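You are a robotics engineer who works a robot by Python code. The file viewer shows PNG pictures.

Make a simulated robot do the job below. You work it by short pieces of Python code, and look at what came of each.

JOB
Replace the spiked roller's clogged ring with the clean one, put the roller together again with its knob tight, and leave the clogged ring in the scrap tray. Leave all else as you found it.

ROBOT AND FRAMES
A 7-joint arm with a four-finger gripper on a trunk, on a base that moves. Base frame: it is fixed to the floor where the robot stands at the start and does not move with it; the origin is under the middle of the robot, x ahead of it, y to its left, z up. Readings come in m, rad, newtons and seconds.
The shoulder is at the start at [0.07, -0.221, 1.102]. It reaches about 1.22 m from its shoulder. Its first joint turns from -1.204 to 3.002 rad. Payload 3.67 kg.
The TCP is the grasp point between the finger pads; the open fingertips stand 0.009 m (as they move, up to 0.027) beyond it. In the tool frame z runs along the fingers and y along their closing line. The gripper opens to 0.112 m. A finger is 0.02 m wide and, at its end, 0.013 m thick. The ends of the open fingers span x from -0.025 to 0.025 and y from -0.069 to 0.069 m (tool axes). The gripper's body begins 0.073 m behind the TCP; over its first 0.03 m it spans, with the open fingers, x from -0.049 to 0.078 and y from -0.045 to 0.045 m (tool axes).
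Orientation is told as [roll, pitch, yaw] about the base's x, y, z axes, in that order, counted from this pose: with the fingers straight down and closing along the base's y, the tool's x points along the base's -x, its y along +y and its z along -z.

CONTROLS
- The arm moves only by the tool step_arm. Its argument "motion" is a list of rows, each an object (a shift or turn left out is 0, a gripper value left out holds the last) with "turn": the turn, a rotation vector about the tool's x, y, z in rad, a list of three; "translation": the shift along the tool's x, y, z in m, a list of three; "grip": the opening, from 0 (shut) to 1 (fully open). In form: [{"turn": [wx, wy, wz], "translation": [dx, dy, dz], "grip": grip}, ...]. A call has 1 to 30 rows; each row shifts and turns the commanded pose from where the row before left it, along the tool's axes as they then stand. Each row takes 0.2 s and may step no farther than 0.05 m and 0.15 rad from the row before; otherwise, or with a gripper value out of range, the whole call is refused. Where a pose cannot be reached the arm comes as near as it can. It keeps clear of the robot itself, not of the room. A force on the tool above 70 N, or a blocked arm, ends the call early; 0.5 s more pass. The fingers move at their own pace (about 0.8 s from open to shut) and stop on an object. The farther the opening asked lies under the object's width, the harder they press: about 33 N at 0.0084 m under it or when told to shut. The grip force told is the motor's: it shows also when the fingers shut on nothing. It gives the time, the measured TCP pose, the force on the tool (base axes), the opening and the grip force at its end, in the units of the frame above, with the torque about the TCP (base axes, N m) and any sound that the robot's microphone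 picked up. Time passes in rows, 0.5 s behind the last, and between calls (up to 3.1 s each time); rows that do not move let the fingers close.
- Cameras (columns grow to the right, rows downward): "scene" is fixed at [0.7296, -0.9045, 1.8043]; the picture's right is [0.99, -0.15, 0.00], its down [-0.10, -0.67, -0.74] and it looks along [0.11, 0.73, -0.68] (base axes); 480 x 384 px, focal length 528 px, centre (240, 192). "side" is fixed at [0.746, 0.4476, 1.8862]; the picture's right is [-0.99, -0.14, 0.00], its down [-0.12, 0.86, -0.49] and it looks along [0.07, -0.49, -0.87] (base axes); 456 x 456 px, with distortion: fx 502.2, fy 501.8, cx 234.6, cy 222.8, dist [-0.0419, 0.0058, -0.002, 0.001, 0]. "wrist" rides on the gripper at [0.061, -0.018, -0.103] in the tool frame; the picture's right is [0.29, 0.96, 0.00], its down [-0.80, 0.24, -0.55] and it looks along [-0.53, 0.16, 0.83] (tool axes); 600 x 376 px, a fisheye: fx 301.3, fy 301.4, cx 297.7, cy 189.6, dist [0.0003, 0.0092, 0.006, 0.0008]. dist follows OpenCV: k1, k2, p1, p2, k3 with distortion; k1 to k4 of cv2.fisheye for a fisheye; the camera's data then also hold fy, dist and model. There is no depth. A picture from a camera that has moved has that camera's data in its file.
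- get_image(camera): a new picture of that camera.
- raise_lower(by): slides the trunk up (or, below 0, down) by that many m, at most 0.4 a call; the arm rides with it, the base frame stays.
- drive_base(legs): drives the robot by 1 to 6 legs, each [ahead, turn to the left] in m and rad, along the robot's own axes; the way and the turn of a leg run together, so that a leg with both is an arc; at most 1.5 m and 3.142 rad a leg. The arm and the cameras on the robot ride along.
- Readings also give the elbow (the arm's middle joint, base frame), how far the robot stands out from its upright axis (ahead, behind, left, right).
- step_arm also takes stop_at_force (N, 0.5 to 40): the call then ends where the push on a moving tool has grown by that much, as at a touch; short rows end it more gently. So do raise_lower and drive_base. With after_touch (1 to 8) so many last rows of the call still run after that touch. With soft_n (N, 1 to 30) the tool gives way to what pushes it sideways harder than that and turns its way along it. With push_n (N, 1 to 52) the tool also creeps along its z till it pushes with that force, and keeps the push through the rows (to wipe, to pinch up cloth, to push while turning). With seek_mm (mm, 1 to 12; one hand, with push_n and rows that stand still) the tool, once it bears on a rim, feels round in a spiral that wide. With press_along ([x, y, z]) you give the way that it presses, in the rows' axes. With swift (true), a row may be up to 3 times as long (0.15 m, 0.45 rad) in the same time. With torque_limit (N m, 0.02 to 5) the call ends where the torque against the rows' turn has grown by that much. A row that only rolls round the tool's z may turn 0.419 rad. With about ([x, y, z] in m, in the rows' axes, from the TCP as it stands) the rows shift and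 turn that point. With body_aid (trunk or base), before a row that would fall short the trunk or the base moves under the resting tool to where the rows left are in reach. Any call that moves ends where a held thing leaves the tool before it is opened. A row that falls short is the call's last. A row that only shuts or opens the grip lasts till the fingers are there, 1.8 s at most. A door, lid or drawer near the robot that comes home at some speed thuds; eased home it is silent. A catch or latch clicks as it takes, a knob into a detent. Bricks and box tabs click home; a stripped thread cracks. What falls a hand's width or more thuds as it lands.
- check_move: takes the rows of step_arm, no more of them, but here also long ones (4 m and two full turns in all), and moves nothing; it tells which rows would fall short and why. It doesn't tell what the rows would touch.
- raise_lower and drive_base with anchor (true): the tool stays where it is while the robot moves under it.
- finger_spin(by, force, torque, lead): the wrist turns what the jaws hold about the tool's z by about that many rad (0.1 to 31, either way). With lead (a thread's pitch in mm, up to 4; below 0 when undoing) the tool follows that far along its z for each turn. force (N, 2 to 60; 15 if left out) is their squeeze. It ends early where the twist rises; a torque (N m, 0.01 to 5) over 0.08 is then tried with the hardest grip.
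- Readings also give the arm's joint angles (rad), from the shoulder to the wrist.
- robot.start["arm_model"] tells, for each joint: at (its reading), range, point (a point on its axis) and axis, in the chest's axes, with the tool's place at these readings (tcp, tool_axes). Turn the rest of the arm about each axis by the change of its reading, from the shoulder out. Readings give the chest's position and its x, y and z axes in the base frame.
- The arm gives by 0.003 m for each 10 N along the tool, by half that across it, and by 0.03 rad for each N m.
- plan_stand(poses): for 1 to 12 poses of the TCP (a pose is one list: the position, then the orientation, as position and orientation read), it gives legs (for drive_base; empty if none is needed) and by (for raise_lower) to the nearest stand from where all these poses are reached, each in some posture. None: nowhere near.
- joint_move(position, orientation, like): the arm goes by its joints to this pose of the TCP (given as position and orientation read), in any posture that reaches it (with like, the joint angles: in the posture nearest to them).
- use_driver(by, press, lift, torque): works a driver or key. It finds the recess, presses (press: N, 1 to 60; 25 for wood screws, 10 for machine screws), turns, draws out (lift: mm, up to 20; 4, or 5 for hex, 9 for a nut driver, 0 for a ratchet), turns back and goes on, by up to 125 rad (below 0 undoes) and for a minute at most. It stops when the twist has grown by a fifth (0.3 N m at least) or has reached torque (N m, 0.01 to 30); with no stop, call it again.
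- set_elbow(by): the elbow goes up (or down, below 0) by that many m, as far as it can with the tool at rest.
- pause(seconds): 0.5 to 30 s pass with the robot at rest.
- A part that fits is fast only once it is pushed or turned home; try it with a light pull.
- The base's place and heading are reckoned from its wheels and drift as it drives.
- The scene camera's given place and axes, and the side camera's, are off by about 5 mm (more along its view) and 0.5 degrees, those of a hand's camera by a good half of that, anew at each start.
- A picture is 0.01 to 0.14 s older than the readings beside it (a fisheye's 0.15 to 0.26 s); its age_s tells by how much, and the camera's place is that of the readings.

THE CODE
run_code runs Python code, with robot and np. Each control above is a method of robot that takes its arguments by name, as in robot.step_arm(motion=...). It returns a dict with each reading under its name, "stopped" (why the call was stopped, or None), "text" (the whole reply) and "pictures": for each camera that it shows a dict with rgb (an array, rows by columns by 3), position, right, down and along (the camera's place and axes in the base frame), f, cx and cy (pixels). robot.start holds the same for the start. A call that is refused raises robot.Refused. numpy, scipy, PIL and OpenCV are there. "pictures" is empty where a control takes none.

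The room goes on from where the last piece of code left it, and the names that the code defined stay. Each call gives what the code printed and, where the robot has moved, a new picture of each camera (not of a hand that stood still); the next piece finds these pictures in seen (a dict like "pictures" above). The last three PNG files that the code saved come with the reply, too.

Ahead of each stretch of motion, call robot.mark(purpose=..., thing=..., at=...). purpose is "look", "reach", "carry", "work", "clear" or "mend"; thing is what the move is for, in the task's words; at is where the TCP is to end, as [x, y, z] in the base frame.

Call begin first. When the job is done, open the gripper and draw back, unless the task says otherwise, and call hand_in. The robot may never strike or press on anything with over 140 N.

Request:
begin()

```text
The code runs in /workdir/runs/start0.
time: 0.0
position: [0.5233, 0.3613, 1.2855]
orientation: [0.001, 0.0, 0.0]
force: [1.5, -0.5, 0.6]
moment: [-0.01, -0.01, 0.02]
opening: 0.1118
grip_force: 0.0
joint angles: [2.182, -0.157, 1.717, 1.293, 2.149, 1.758, -1.59]
elbow: [0.4838, -0.1035, 1.3999]
trunk travel left (down, up): [-0.55, 0.29]
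robot x, y, heading: [-0.0022, 0.0028, 0.003]
stands out: [0.593, 0.28, 0.441, 0.3]
chest position: [-0.0007, 0.0005, 1.1008]
chest axes: [[1.0, 0.0, -0.0002], [0.0, 1.0, 0.0], [0.0002, 0.0, 1.0]]
at 0 s; pictures: scene, wrist, side
```

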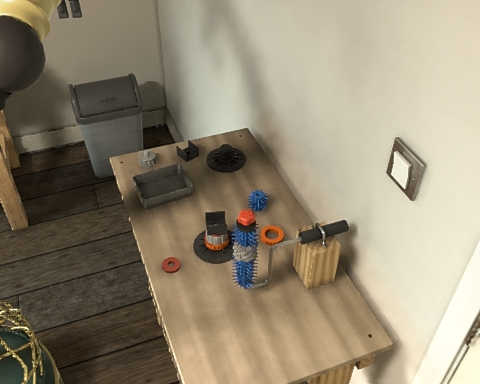

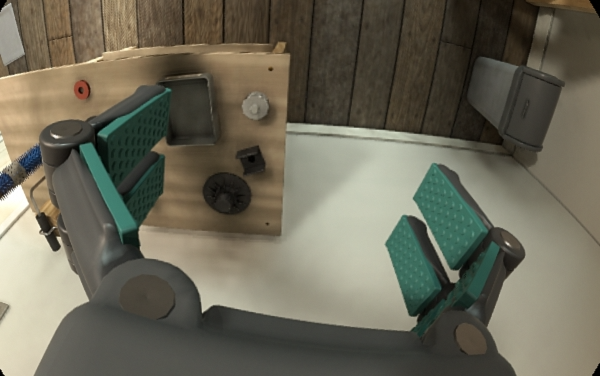

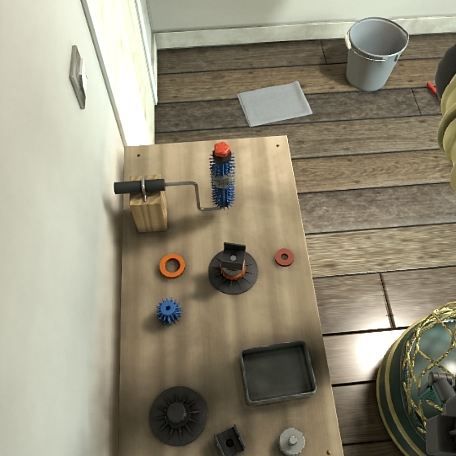

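```python
from PIL import Image
import cv2, json
print({k:(v if k not in('pictures',) else None) for k,v in robot.start.items()})
P=robot.start['pictures']
for k,v in P.items():
    print(k,{a:b for a,b in v.items() if a!='rgb'})
def crop(p,box,s,name):
    im=Image.fromarray(np.asarray(p['rgb']).astype(np.uint8)).crop(box)
    im=im.resize((im.width*s,im.height*s),Image.BICUBIC); im.save(name)
crop(P['scene'],(150,170,360,310),6,'a.png')
crop(P['side'],(105,130,305,340),5,'b.png')
crop(P['side'],(130,320,340,456),5,'c.png')
```

```text
{'stopped': None, 'text': 'time: 0.0\nposition: [0.5233, 0.3613, 1.2855]\norientation: [0.001, 0.0, 0.0]\nforce: [1.5, -0.5, 0.6]\nmoment: [-0.01, -0.01, 0.02]\nopening: 0.1118\ngrip_force: 0.0\njoint angles: [2.182, -0.157, 1.717, 1.293, 2.149, 1.758, -1.59]\nelbow: [0.4838, -0.1035, 1.3999]\ntrunk travel left (down, up): [-0.55, 0.29]\nrobot x, y, heading: [-0.0022, 0.0028, 0.003]\nstands out: [0.593, 0.28, 0.441, 0.3]\nchest position: [-0.0007, 0.0005, 1.1008]\nchest axes: [[1.0, 0.0, -0.0002], [0.0, 1.0, 0.0], [0.0002, 0.0, 1.0]]', 'time': 0.0, 'position': [0.5233, 0.3613, 1.2855], 'orientation': [0.001, 0.0, 0.0], 'force': [1.5, -0.5, 0.6], 'moment': [-0.01, -0.01, 0.02], 'opening': 0.1118, 'grip_force': 0.0, 'joint angles': [2.182, -0.157, 1.717, 1.293, 2.149, 1.758, -1.59], 'elbow': [0.4838, -0.1035, 1.3999], 'trunk travel left (down, up)': [-0.55, 0.29], 'robot x, y, heading': [-0.0022, 0.0028, 0.003], 'stands out': [0.593, 0.28, 0.441, 0.3], 'chest position': [-0.0007, 0.0005, 1.1008], 'chest axes': [[1.0, 0.0, -0.0002], [0.0, 1.0, 0.0], [0.0002, 0.0, 1.0]], 'pictures': None, 'arm_model': {'at': [2.18236, -0.15638, 1.71793, 1.29329, 2.14833, 1.75702, -1.58965], 'range': [[-1.15192, 2.96706], [-0.40143, 2.56563], [-2.56563, 2.56563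], [0.03491, 2.51327], [-2.86234, 2.86234], [-2.00713, 2.00713], [-3.00197, 3.00197]], 'point': [[0.0698, -0.1362, 0.0001], [0.0698, -0.2215, 0.0001], [0.1959, -0.1972, 0.0886], [0.4826, -0.1047, 0.2963], [0.5161, 0.0419, 0.3444], [0.5223, 0.3626, 0.405], [0.5223, 0.3626, 0.35]], 'axis': [[0.0, -1.0, 0.0], [0.5744, 0.0, -0.8186], [0.8086, 0.1558, 0.5673], [-0.5495, -0.1448, 0.8229], [0.0191, 0.9824, 0.1856], [-0.9998, 0.0196, -0.0006], [0.0006, 0.0005, -1.0]], 'slides': [False, False, False, False, False, False, False], 'tcp': [0.5225, 0.3627, 0.1835], 'tool_axes': [[-1.0, 0.0008, -0.0006], [0.0008, 1.0, 0.0005], [0.0006, 0.0005, -1.0]]}}
scene {'position': array([ 0.7296, -0.9045,  1.8043]), 'right': array([ 0.9894, -0.1452,  0.    ]), 'down': array([-0.0982, -0.6689, -0.7369]), 'along': array([ 0.107 ,  0.7291, -0.676 ]), 'f': 527.5, 'cx': 240.0, 'cy': 192.0, 'age_s': 0.058}
wrist {'position': array([0.4602, 0.3437, 1.3891]), 'right': array([-0.288 ,  0.9576,  0.0012]), 'down': array([0.7974, 0.2392, 0.554 ]), 'along': array([ 0.5302,  0.1605, -0.8326]), 'f': 301.3, 'cx': 297.7, 'cy': 189.6, 'fy': 301.4, 'dist': array([0.0003, 0.0092, 0.006 , 0.0008]), 'model': 'fisheye', 'age_s': 0.224}
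side {'position': array([0.746 , 0.4476, 1.8862]), 'right': array([-0.9905, -0.1378,  0.    ]), 'down': array([-0.1199,  0.8618, -0.4929]), 'along': array([ 0.0679, -0.4882, -0.8701]), 'f': 502.2, 'cx': 234.6, 'cy': 222.8, 'fy': 501.8, 'dist': array([-0.0419,  0.0058, -0.002 ,  0.001 ,  0.    ]), 'model': 'radial', 'age_s': 0.097}
at 0 s; pictures: a.png, b.png, c.png
```

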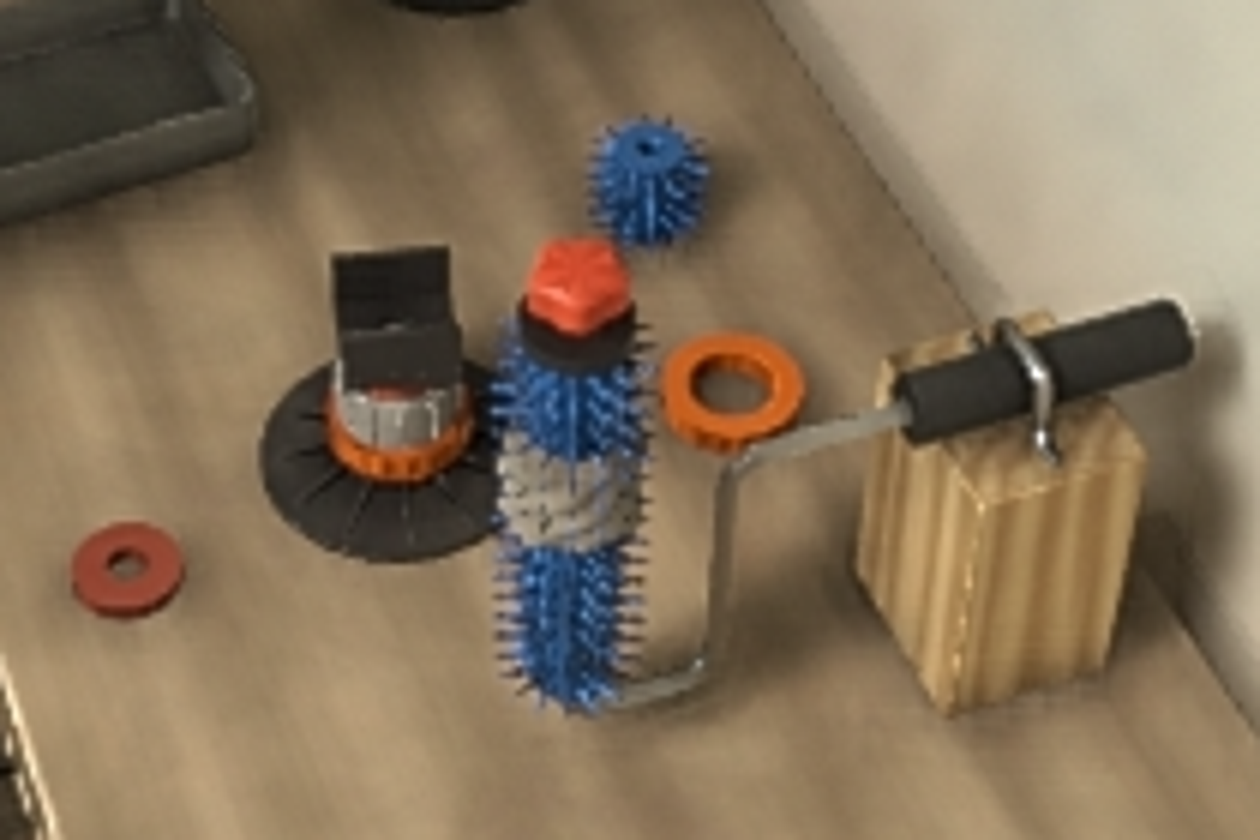

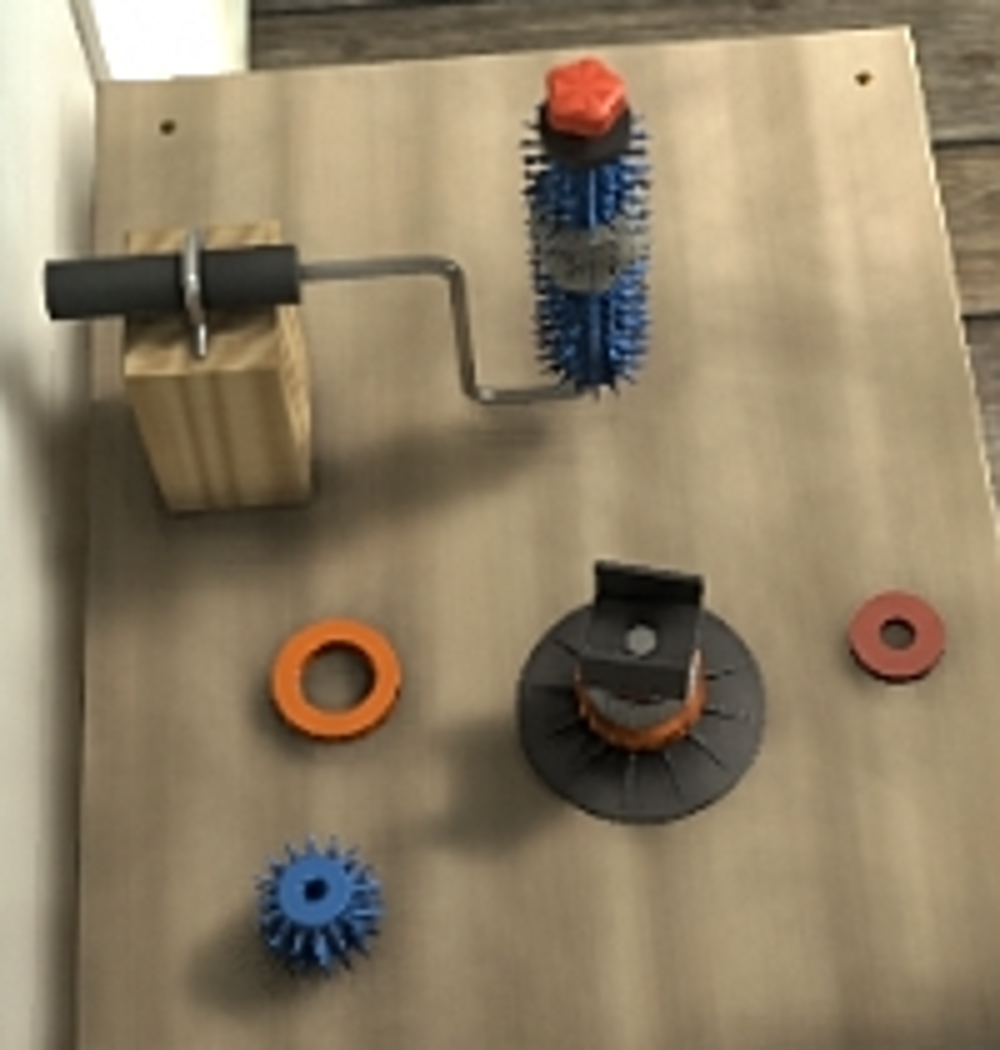

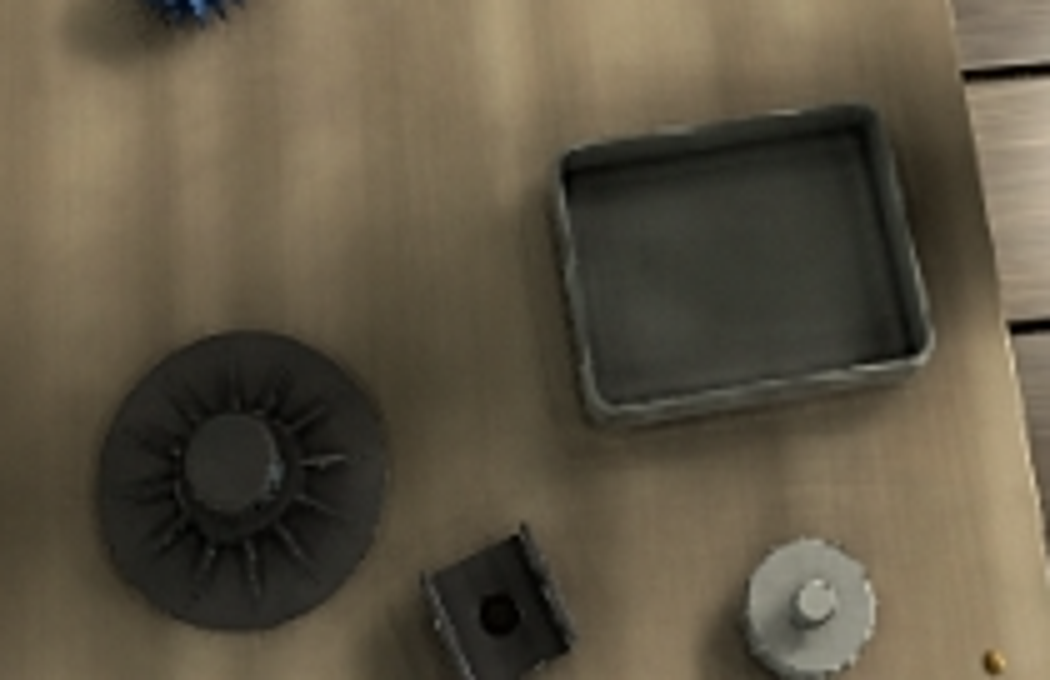

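```python
from scipy.spatial.transform import Rotation as Rot
from scipy.optimize import least_squares
def camR(p):
    R=np.array([p['right'],p['down'],p['along']],float)
    U,S,Vt=np.linalg.svd(R); return U@Vt
def Kof(p): return np.array([[p['f'],0,p['cx']],[0,p.get('fy',p['f']),p['cy']],[0,0,1.]])
def ray(p,uv):
    uv=np.array(uv,float).reshape(-1,1,2); m=p.get('model')
    if m=='fisheye': n=cv2.fisheye.undistortPoints(uv,Kof(p),np.array(p['dist'],float))
    elif m=='radial': n=cv2.undistortPoints(uv,Kof(p),np.array(p['dist'],float))
    else: n=cv2.undistortPoints(uv,Kof(p),None)
    n=n.reshape(-1,2); d=np.c_[n,np.ones(len(n))]@camR(p)
    d/=np.linalg.norm(d,axis=1)[:,None]
    return d[0] if len(d)==1 else d
def proj(p,X):
    X=np.array(X,float).reshape(-1,3); c=(X-p['position'])@camR(p).T; m=p.get('model')
    if m=='fisheye':
        r=np.hypot(c[:,0],c[:,1]); th=np.arctan2(r,c[:,2]); k=p['dist']
        td=th*(1+k[0]*th**2+k[1]*th**4+k[2]*th**6+k[3]*th**8)
        uv=np.c_[p['f']*td*c[:,0]/r+p['cx'],p['fy']*td*c[:,1]/r+p['cy']]
    else:
        uv=cv2.projectPoints(c,np.zeros(3),np.zeros(3),Kof(p),np.array(p['dist'],float) if m=='radial' else None)[0].reshape(-1,2)
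    return uv[0] if len(uv)==1 else uv
def tri(obs):
    A=np.zeros((3,3));b=np.zeros(3)
    for p,uv in obs:
        d=ray(p,uv);M=np.eye(3)-np.outer(d,d);A+=M;b+=M@p['position']
    X=np.linalg.solve(A,b)
    return X,[np.round(proj(p,X)-uv,1) for p,uv in obs]
def onz(p,uv,z):
    d=ray(p,uv); 
    if d.ndim==1: return p['position']+d*(z-p['position'][2])/d[2]
    return p['position']+d*((z-p['position'][2])/d[:,2])[:,None]
np.set_printoptions(precision=4,suppress=True,linewidth=160)
sc=lambda x,y:(150+x/6-.5,170+y/6-.5)
sd=lambda x,y:(105+x/5-.5,130+y/5-.5)
pts={'knob top':(sc(579,272),sd(586,92)),'clean top':(sc(648,148),sd(315,889)),'red washer':(sc(127,563),sd(897,633)),'orange':(sc(733,383),sd(336,677)),
'bend low':(sc(699,678),sd(480,396)),'bend up':(sc(730,464),sd(453,265)),'block corner':(sc(978,505),sd(277,221)),
'screw':((370,335.5),sd(167,127)),'corner':((394,343),sd(95,80))}
for k,(a,b) in pts.items(): print(k,*tri([(P['scene'],a),(P['side'],b)]))
ims={c:[robot.get_image(camera=c)['pictures'][c] for i in range(8)] for c in('scene','side','wrist')}
A0={}
for c in ims:
    A0[c]=dict(ims[c][0]); A0[c]['rgb']=np.mean([np.asarray(i['rgb'],float) for i in ims[c]],0)
    print(c,np.std([np.asarray(i['rgb'],float) for i in ims[c]],0).mean())
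crop(A0['scene'],(220,180,290,295),10,'a.png')
crop(A0['side'],(195,135,250,215),14,'b.png')
crop(A0['wrist'],(0,30,300,260),4,'c.png')
```

```text
knob top [ 0.8539 -0.1797  1.0705] [array([ 3. , -0.6]), array([2.9, 0.6])]
clean top [0.9317 0.0996 0.8608] [array([ 3. , -0.7]), array([3.8, 0.8])]
red washer [ 0.6929 -0.0748  0.8255] [array([ 3.9, -0.3]), array([3.9, 0.4])]
orange [ 0.9491 -0.0142  0.8278] [array([ 3.1, -0.8]), array([3.5, 0.8])]
bend low [ 0.9069 -0.1694  0.8343] [array([ 3.9, -0.8]), array([3.7, 0.8])]
bend up [ 0.9132 -0.1661  0.952 ] [array([ 3.4, -0.8]), array([3.3, 0.8])]
block corner [ 1.0001 -0.1869  0.9393] [array([ 3.3, -0.9]), array([3.1, 0.9])]
screw [ 1.1055 -0.3239  0.8116] [array([ 3.7, -1.1]), array([3., 1.])]
corner [ 1.1507 -0.3488  0.812 ] [array([ 4.1, -1.3]), array([3.2, 1.2])]
scene 0.6884852613437852
side 0.7088962405915323
wrist 3.5801491111058144
at 0 s; pictures: a.png, b.png, c.png
```

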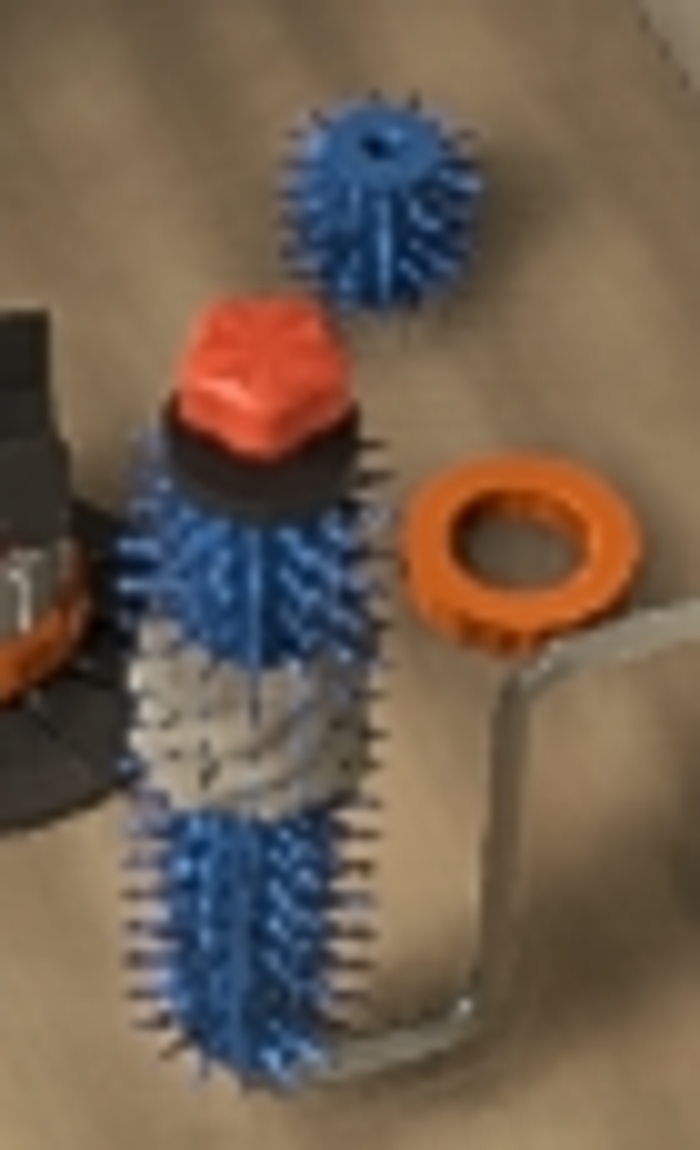

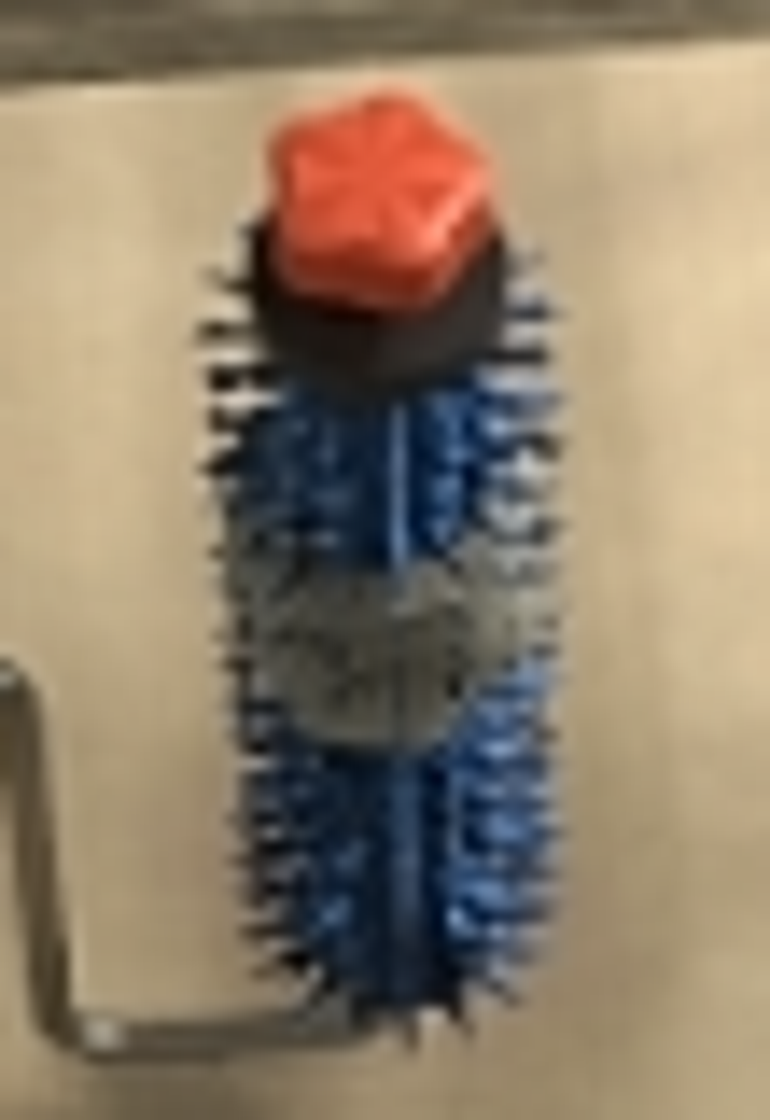

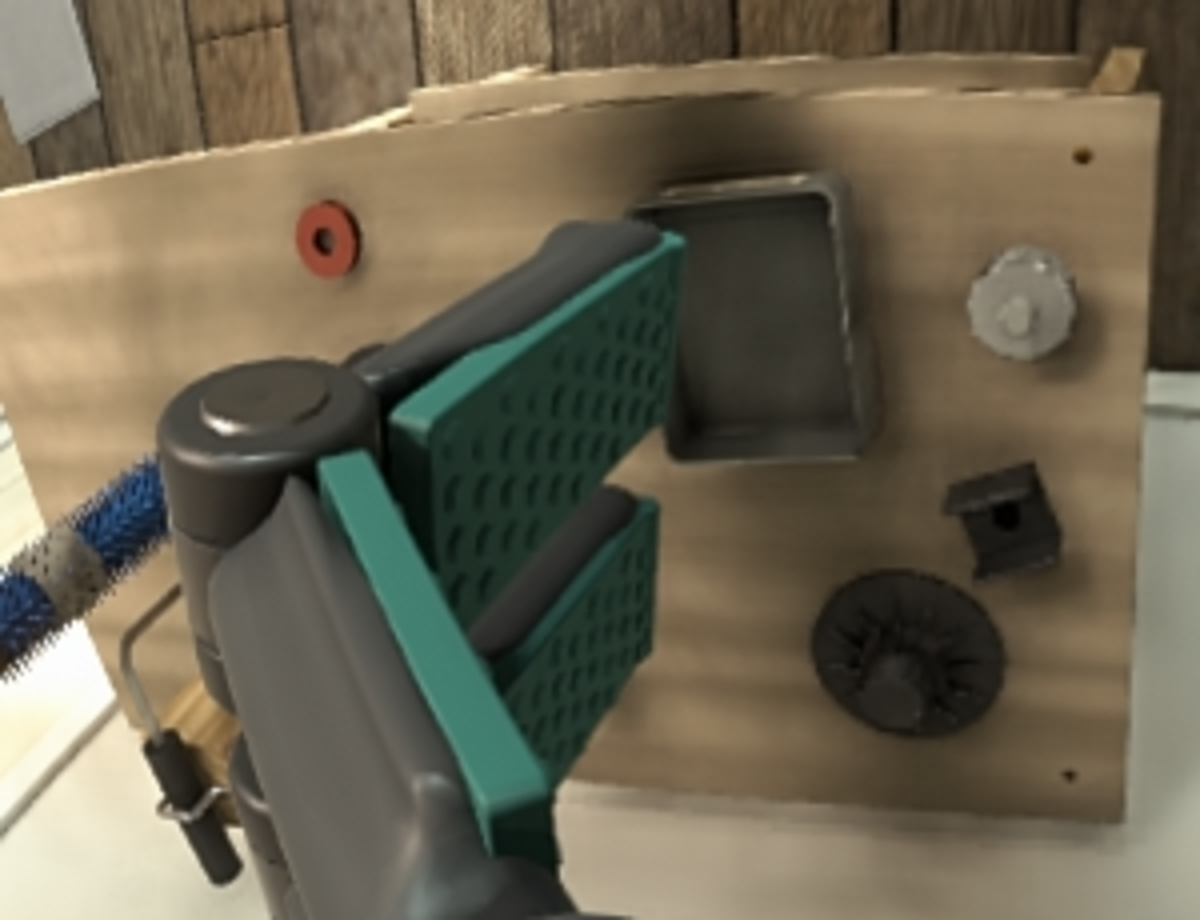

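```python
from PIL import ImageDraw
def zoom(p,c,h,s,marks=(),grid=True,gain=1.0):
    x0,y0=int(round(c[0]))-h,int(round(c[1]))-h
    a=np.clip(np.asarray(p['rgb'],float)*gain,0,255).astype(np.uint8)
    im=Image.fromarray(a).crop((x0,y0,x0+2*h+1,y0+2*h+1))
    im=im.resize((im.width*s,im.height*s),Image.BICUBIC); d=ImageDraw.Draw(im)
    if grid:
        st=5 if h<20 else 10 if h<50 else 20
        for x in range(x0,x0+2*h+1):
            if x%st==0: X=(x-x0+.5)*s; d.line([X,0,X,6],fill=(255,255,0)); d.text((X-8,7),str(x),fill=(255,255,0))
        for y in range(y0,y0+2*h+1):
            if y%st==0: Y=(y-y0+.5)*s; d.line([0,Y,6,Y],fill=(255,255,0)); d.text((8,Y-5),str(y),fill=(255,255,0))
    for m in marks:
        X,Y=(m[0]-x0+.5)*s,(m[1]-y0+.5)*s; d.ellipse([X-1.5,Y-1.5,X+1.5,Y+1.5],fill=(0,255,0))
    return im
def sheet(ims,n,name):
    w=max(i.width for i in ims);h=max(i.height for i in ims)
    S=Image.new('RGB',(w*n,h*((len(ims)+n-1)//n)))
    for k,i in enumerate(ims): S.paste(i,(w*(k%n),h*(k//n)))
    S.save(name)
def dark(p,c,h=3):
    g=np.asarray(p['rgb'],float).mean(2); x,y=int(round(c[0])),int(round(c[1]))
    w=g[y-h:y+h+1,x-h:x+h+1]; w=np.clip(np.median(w)-w-4,0,None); yy,xx=np.mgrid[y-h:y+h+1,x-h:x+h+1]
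    return (float((w*xx).sum()/w.sum()),float((w*yy).sum()/w.sum()))
L={'scene':[(370,335.5),(122,161),(243,134),(171,264),(272,233.5),(148,152),(394,343),(110,157),(248,128),(258,194)],
'side':[(138,155),(277,145),(328,452),(284,256),(172,265),(293,440),(124,146),(287,135),(229,442),(167.5,307)],
'wrist':[(270,68.5),(267,223),(81.5,89),(254,108),(290,54),(281,235),(252,159),(224,203)]}
for c,n in zip(L,'abc'): sheet([zoom(A0[c],u,12,11,[u]) for u in L[c]],5,n+'.png')
```

```text
at 0 s; pictures: a.png, b.png, c.png
```

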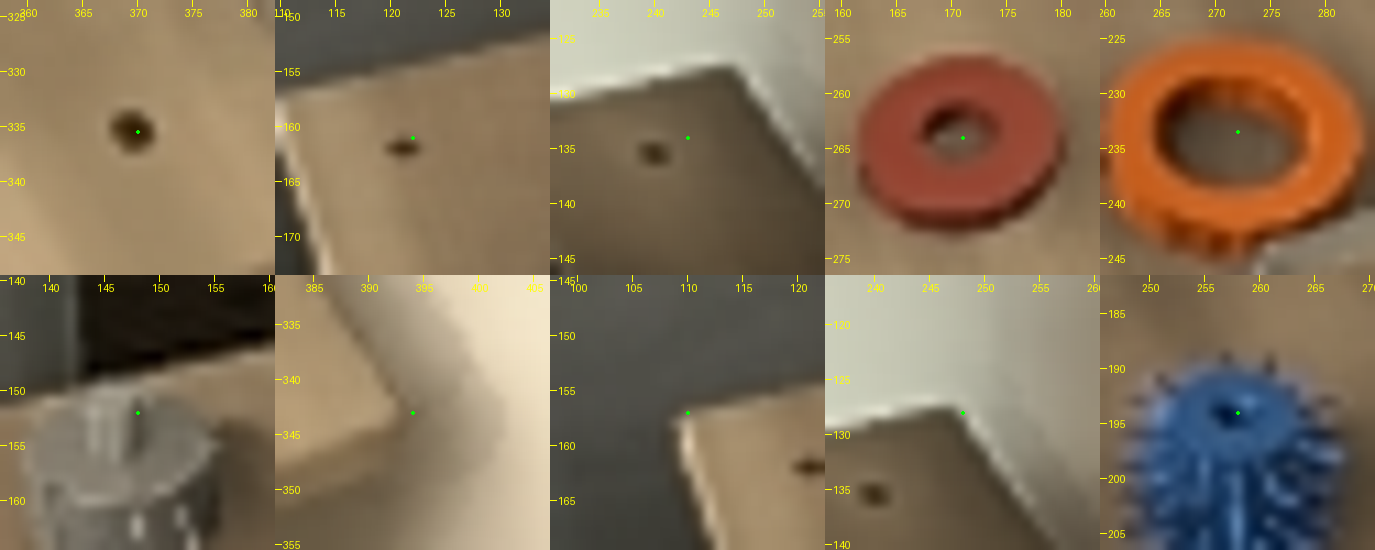

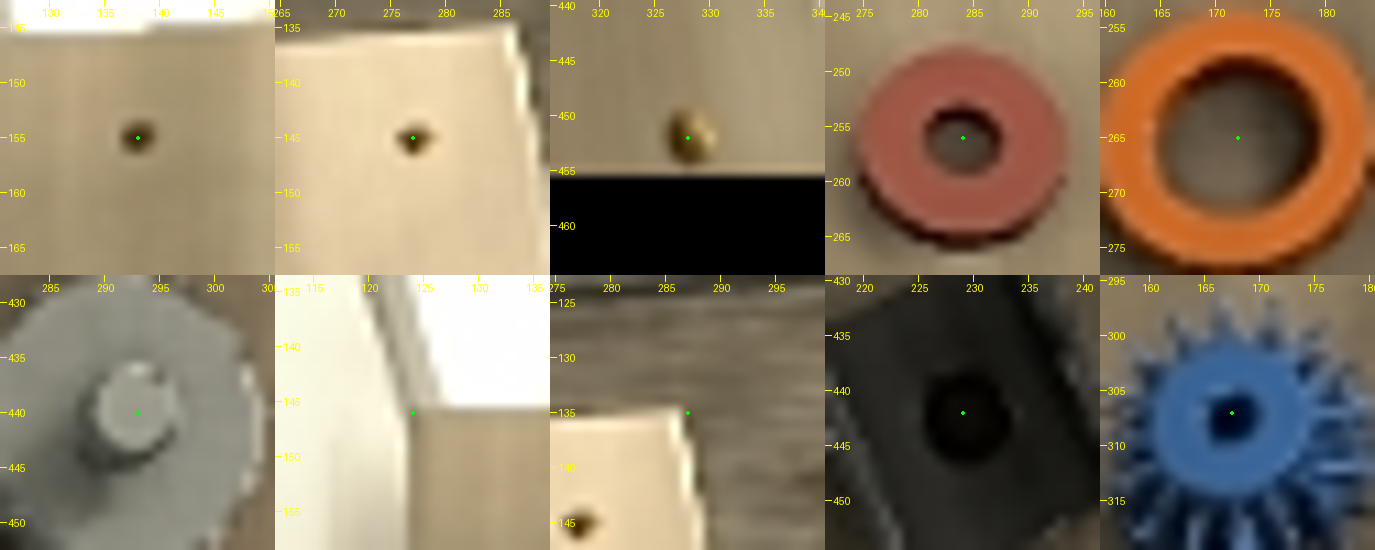

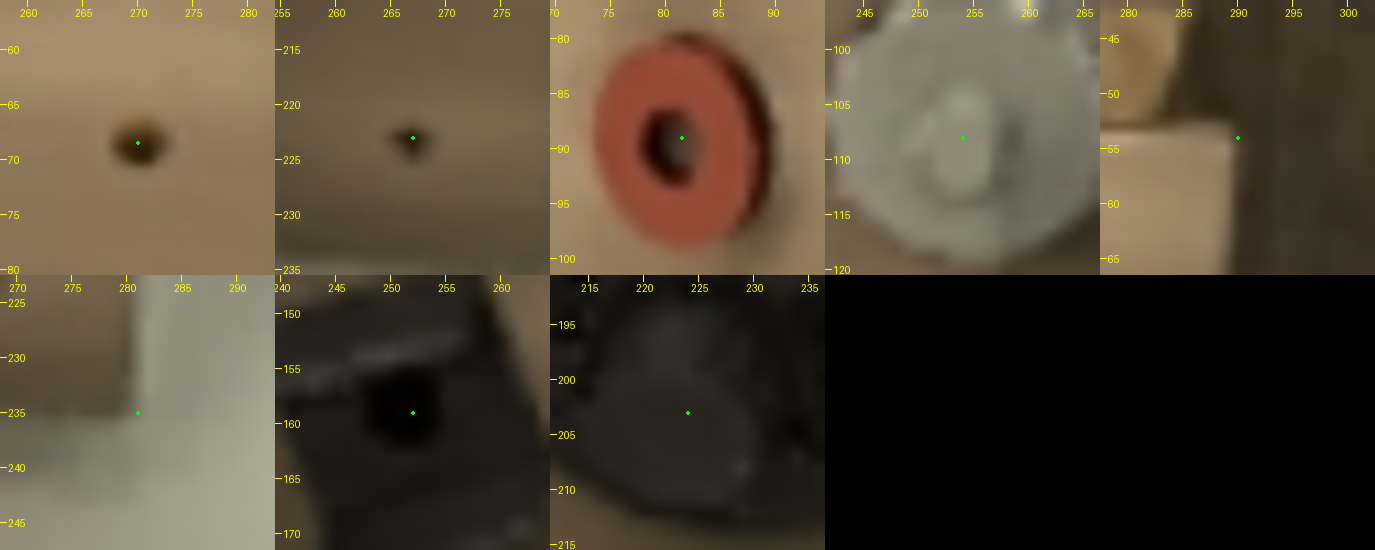

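```python
V={'scene':('scene',A0['scene']),'side':('side',A0['side']),'w0':('wrist',A0['wrist'])}
OBS={
's1':{'scene':(369.6,335.5),'side':(138,155)},
's3':{'scene':(121.2,161.9),'side':(328.3,451.9),'w0':(270.1,68.5)},
's4':{'scene':(240,135.5),'w0':(266.9,223.4)},
'red':{'scene':(170.7,263.4),'side':(283.9,256.2),'w0':(80.7,89.8)},
'orange':{'scene':(271.6,233.4),'side':(172,265)},
'c1':{'scene':(393.2,343),'side':(123.6,145.6)},
'c3':{'scene':(108.8,157.3),'w0':(289.6,52.8)},
'c4':{'scene':(247.3,127.4),'w0':(280.6,235.5)},
'pin':{'side':(292.8,439.3),'w0':(253.9,110.2),'scene':(145.5,150.6)},
'uh':{'side':(229.3,442.6),'w0':(251.0,158.5)},
'clean':{'scene':(257.6,194.1),'side':(167.5,307.3)},
'knob':{'scene':(246.0,214.6),'side':(221.6,147.9)},
}
TABLE=['s1','s3','s4','c1','c3','c4']
def corr(p,c):
    R=camR(p); q=dict(p); q['position']=p['position']+R.T@c[:3]
    R2=Rot.from_rotvec(c[3:]).as_matrix().T@R
    q['right'],q['down'],q['along']=R2; return q
CAL={k:np.zeros(6) for k in('scene','side','wrist')}
def BA(extra=None,sig=0.35,show=True):
    global CAL,PT
    names=[n for n in OBS if len(OBS[n])>1]
    X0=[tri([(corr(V[v][1],CAL[V[v][0]]),uv) for v,uv in OBS[n].items()])[0] for n in names]
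    pri={'scene':[.004,.004,.008,.006,.006,.006],'side':[.004,.004,.008,.006,.006,.006],'wrist':[.0025,.0025,.004,.004,.004,.004]}
    wv=[v for v in V if V[v][0]=='wrist']
    def f(x):
        C={k:x[6*i:6*i+6] for i,k in enumerate(pri)}; X=dict(zip(names,x[18:18+3*len(names)].reshape(-1,3)))
        D=dict(zip(wv,x[18+3*len(names):].reshape(-1,6)))
        cams={v:corr(V[v][1],C[V[v][0]]+D.get(v,0)) for v in V}
        r=[C[k]/pri[k] for k in pri]+[D[v]/np.array([.0004]*3+[.001]*3) for v in wv]
        for n in names:
            for v,uv in OBS[n].items(): r.append((proj(cams[v],X[n])-uv[:2])/(sig*(1.5 if V[v][0]=='wrist' else 1)))
        z=np.array([X[n][2] for n in TABLE if n in X]); r.append((z-z.mean())/.0007)
        if extra: r.append(extra(C,X,cams))
        f.o=(C,X,cams); return np.concatenate(r)
    s=least_squares(f,np.r_[np.concatenate([CAL[k] for k in pri]),np.ravel(X0),np.zeros(6*len(wv))],x_scale=.001,loss='soft_l1',f_scale=2); f(s.x)
    CAL,PT,cams=f.o; cov=np.linalg.inv(s.jac.T@s.jac); sd_=np.sqrt(np.diag(cov))
    if show:
        for i,k in enumerate(pri): print(k,CAL[k],sd_[6*i:6*i+6])
        for i,n in enumerate(names): print(n,PT[n],sd_[18+3*i:21+3*i],{v:tuple(np.round(proj(cams[v],PT[n])-uv,1).tolist()) for v,uv in OBS[n].items()})
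    return cams
cams=BA()
zt=np.mean([PT[n][2] for n in TABLE]); print('table',zt)
print('c2',onz(cams['side'],(286.5,134.7),zt))
print('pedestal',onz(cams['side'],sd(641,712),zt+.003))
for u in [(557,155),(875,103),(935,355),(600,415)]: print('tray',onz(cams['side'],(130+u[0]/5-.5,320+u[1]/5-.5),zt+.035))
R0=np.diag([-1.,1,-1])
def RT(o): return Rot.from_euler('xyz',o).as_matrix()@R0
last=robot.start
def rows_to(p0,Rm0,poses,grips=None):
    rows=[];p=np.array(p0,float);R=Rm0
    for i,(q,Q) in enumerate(poses):
        r={'translation':(R.T@(q-p)).tolist(),'turn':Rot.from_matrix(R.T@Q).as_rotvec().tolist()}
        if grips is not None: r['grip']=float(np.clip(grips[i],0,1))
        rows.append(r);p,R=q,Q
    return rows
for yaw in (0,-.5,.5):
    print(yaw,robot.check_move(motion=rows_to(last['position'],RT(last['orientation']),[(PT['knob']+[0,0,.1],RT([0,0,yaw])),(PT['knob'],RT([0,0,yaw])),(PT['knob']+[0,0,.1],RT([0,0,yaw])),(PT['clean']+[0,0,.25],RT([0,0,yaw])),(PT['clean']-[0,0,.02],RT([0,0,yaw]))]))['text'])
```

```text
scene [ 0.0008 -0.0007  0.002   0.0001  0.0089 -0.011 ] [0.0034 0.0036 0.0068 0.0028 0.0029 0.0029]
side [-0.001  -0.0027  0.002   0.0044  0.0049 -0.0009] [0.0032 0.0037 0.0041 0.0034 0.0035 0.003 ]
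wrist [ 0.0009 -0.0008 -0.0001  0.0008  0.0013  0.0008] [0.0024 0.0023 0.0034 0.0035 0.0036 0.003 ]
s1 [ 1.1073 -0.3291  0.8221] [0.0048 0.0042 0.0054] {'scene': (-0.1, -0.0), 'side': (-0.1, -0.1)}
s3 [0.5739 0.3271 0.8223] [0.0032 0.0031 0.0054] {'scene': (0.2, 0.0), 'side': (0.0, -0.0), 'w0': (0.2, -0.2)}
s4 [0.9362 0.4108 0.8224] [0.0043 0.0039 0.0055] {'scene': (0.0, 0.1), 'w0': (0.2, 0.0)}
red [ 0.6983 -0.0815  0.8303] [0.0032 0.0032 0.0051] {'scene': (0.1, -0.0), 'side': (0.1, 0.0), 'w0': (-0.1, -0.0)}
orange [ 0.9525 -0.0213  0.8344] [0.0039 0.0032 0.0052] {'scene': (-0.2, 0.0), 'side': (-0.2, -0.0)}
c1 [ 1.1515 -0.3535  0.8223] [0.005  0.0043 0.0054] {'scene': (0.3, -0.0), 'side': (0.3, 0.2)}
c3 [0.5362 0.3536 0.8222] [0.0032 0.0032 0.0055] {'scene': (-0.3, 0.1), 'w0': (-0.0, 0.4)}
c4 [0.9656 0.4526 0.8221] [0.0045 0.0041 0.0055] {'scene': (-0.0, -0.2), 'w0': (-0.2, 0.0)}
pin [0.6486 0.3186 0.8638] [0.0031 0.0031 0.0052] {'side': (0.0, 0.1), 'w0': (-0.4, -0.3), 'scene': (0.2, -0.1)}
uh [0.7679 0.3367 0.8284] [0.0034 0.0032 0.0059] {'side': (-0.0, -0.1), 'w0': (0.4, 0.0)}
clean [0.9357 0.0922 0.8666] [0.0038 0.003  0.0051] {'scene': (0.0, -0.0), 'side': (0.0, 0.0)}
knob [ 0.8572 -0.1854  1.076 ] [0.0032 0.0032 0.0039] {'scene': (-0.1, 0.0), 'side': (-0.2, -0.0)}
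table 0.8222417487230763
c2 [ 0.7233 -0.4521  0.8222]
pedestal [ 0.8117 -0.0276  0.8252]
tray [0.7685 0.1604 0.8572]
tray [0.6397 0.1205 0.8572]
tray [0.6087 0.2202 0.8572]
tray [0.7382 0.2611 0.8572]
0 every row is in reach
-0.5 every row is in reach
0.5 every row is in reach
at 0 s; pictures: scene, wrist, side
```

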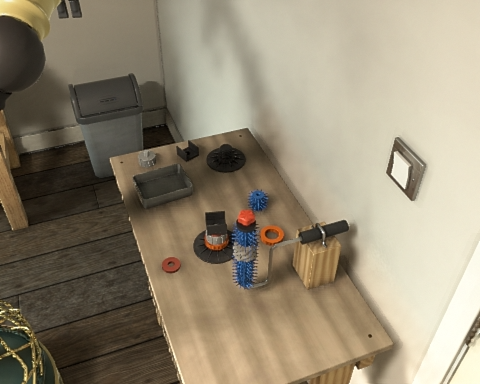

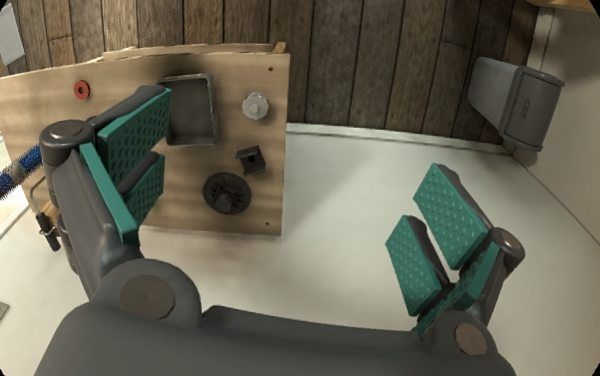

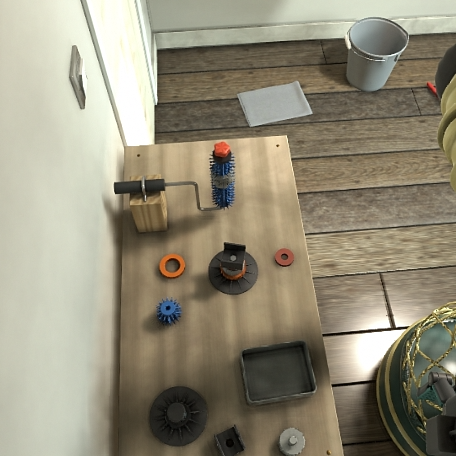

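```python
from scipy.interpolate import PchipInterpolator
OPEN=0.112
cmd={'p':np.array(last['position']),'R':RT([0,0,0]),'g':1.0}
def brief(r):
    print({k:r.get(k) for k in('time','stopped','position','orientation','force','moment','opening','grip_force')})
    for l in r['text'].split('\n'):
        if l.split(':')[0] not in('time','position','orientation','force','moment','opening','grip_force','elbow','trunk travel left (down, up)','robot x, y, heading','stands out','chest position','chest axes'): print('  ',l)
def sync(r):
    global last
    last=r; cmd['p']=np.array(r['position'],float); cmd['R']=RT(r['orientation'])
def plan(way,yaw=None,w=None,v=.04,rad=.05,R=None,gspan=(0,1),rspan=(0,1),acc=.014,nmin=2):
    pts=[cmd['p']]+[np.array(x,float) for x in way]
    out=[pts[0]]
    for i in range(1,len(pts)-1):
        a,b,c=pts[i-1],pts[i],pts[i+1]
        r1=min(rad,.5*np.linalg.norm(b-a));r2=min(rad,.5*np.linalg.norm(c-b))
        A=b+(a-b)/np.linalg.norm(a-b)*r1;C=b+(c-b)/np.linalg.norm(c-b)*r2
        out+=[(1-t)**2*A+2*t*(1-t)*b+t*t*C for t in np.linspace(0,1,12)]
    out.append(pts[-1]); out=np.array(out)
    s=np.r_[0,np.cumsum(np.linalg.norm(np.diff(out,axis=0),axis=1)+1e-9)];Ln=s[-1]
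    R1=R if R is not None else (RT([0,0,yaw]) if yaw is not None else cmd['R'])
    rv=Rot.from_matrix(cmd['R'].T@R1).as_rotvec()
    for n in range(nmin,61):
        k=np.arange(n); st=np.minimum(np.minimum(k+.6,n-k-.4)*acc,v)
        if st.sum()<Ln: continue
        u=np.cumsum(st)/st.sum()
        ur=np.clip((u-rspan[0])/(rspan[1]-rspan[0]),0,1)
        if np.diff(np.r_[0,ur]).max()*np.linalg.norm(rv)<.14: break
    ps=[np.array([np.interp(x*Ln,s,out[:,j]) for j in range(3)]) for x in u]
    Rs=[cmd['R']@Rot.from_rotvec(rv*x).as_matrix() for x in ur]
    gs=None
    if w is not None: gs=[cmd['g']+(w/OPEN-cmd['g'])*np.clip((x-gspan[0])/(gspan[1]-gspan[0]),0,1) for x in u]
    return rows_to(cmd['p'],cmd['R'],list(zip(ps,Rs)),gs),ps[-1],Rs[-1]
def go(way,yaw=None,w=None,v=.04,rad=.05,R=None,gspan=(0,1),rspan=(0,1),acc=.014,nmin=2,tail=0,**kw):
    global last
    rows,p,Rm=plan(way,yaw,w,v,rad,R,gspan,rspan,acc,nmin)
    rows+=[{'translation':[0,0,0]}]*tail
    for i in range(0,len(rows),30):
        r=robot.step_arm(motion=rows[i:i+30],**kw)
        if r['stopped']: break
    last=r
    if w is not None: cmd['g']=w/OPEN
    if r['stopped']: sync(r)
    else: cmd['p'],cmd['R']=p,Rm
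    brief(r); print('   err',np.array(r['position'])-p,'rows',len(rows)); return r
def snap(c,n=6):
    im=[robot.get_image(camera=c)['pictures'][c] for i in range(n+1)][1:]
    q=dict(im[-1]); q['rgb']=np.mean([np.asarray(i['rgb'],float) for i in im],0); return q
def full(p,name,s=2,gain=1.): 
    im=Image.fromarray(np.clip(p['rgb']*gain,0,255).astype(np.uint8)); im.resize((im.width*s,im.height*s),Image.BICUBIC).save(name)
robot.mark(purpose='reach',thing="the roller's knob",at=[0.857,-0.185,1.066])
go([(0.70,-0.10,1.20),(0.77,-0.175,1.16)],yaw=0,w=.085,v=.045,rad=.1)
W1=snap('wrist'); full(W1,'a.png')
```

```text
{'time': 4.6, 'stopped': None, 'position': [0.768, -0.1742, 1.1596], 'orientation': [0.004, 0.0, 0.004], 'force': [-0.5, -1.5, 0.7], 'moment': [0.01, 0.0, -0.03], 'opening': 0.0861, 'grip_force': 0.0}
   joint angles: [2.033, 0.689, 1.45, 1.588, 1.932, 1.738, -2.236]
   joints allow a turn about the tool's z of: [5.76, -0.698]
   err [-0.002   0.0008 -0.0004] rows 17
at 5 s; pictures: scene, wrist, side, a.png
```

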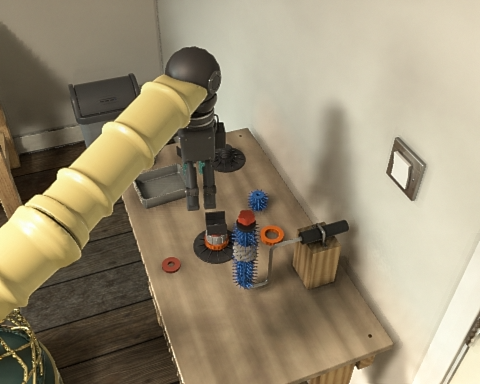

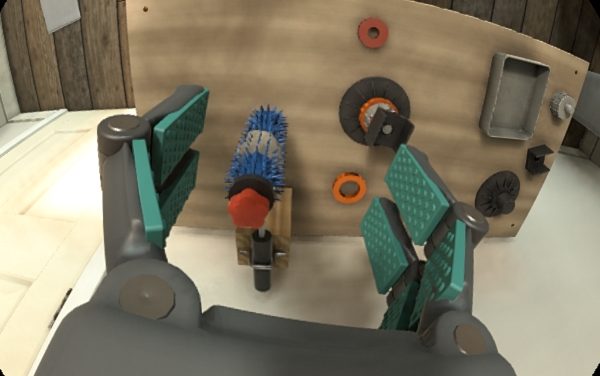

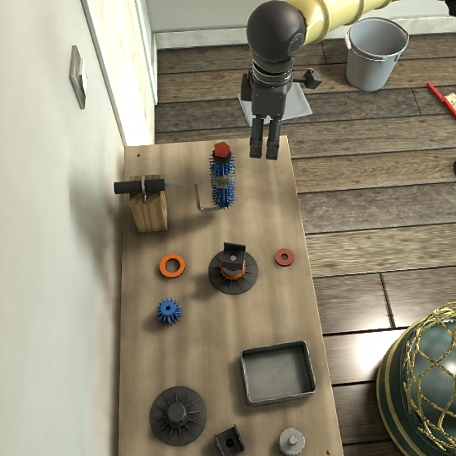

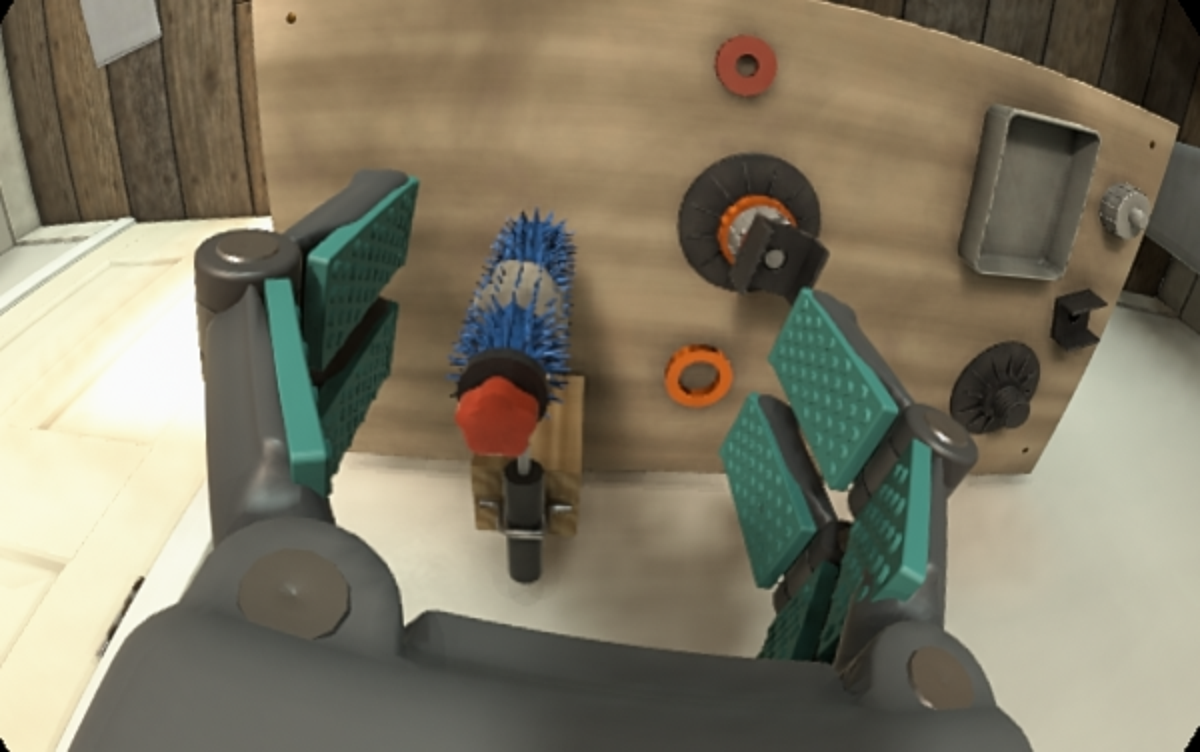

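```python
V['w1']=('wrist',W1)
w1c=corr(W1,CAL['wrist'])
Lw={'s2':(145,8.5),'s3':(575.5,72),'s4':(512,224.7),'red':(373,32.5),'orange':(349,188),'c3':(588.5,62),'c4':(515,236),'pin':(569,108),'ped':(387,129)}
for k in Lw:
    if k in PT: print(k,proj(w1c,PT[k]))
sheet([zoom(W1,u,18,7,[u]) for u in Lw.values()],5,'a.png')
zoom(W1,(255,168),70,7).save('b.png')
```

```text
s3 [575.6543  72.016 ]
s4 [512.0185 224.9957]
red [373.1541  32.2678]
orange [349.2487 189.1486]
c3 [589.5664  61.8006]
c4 [514.7048 236.7848]
pin [571.7129 110.6693]
at 5 s; pictures: a.png, b.png
```

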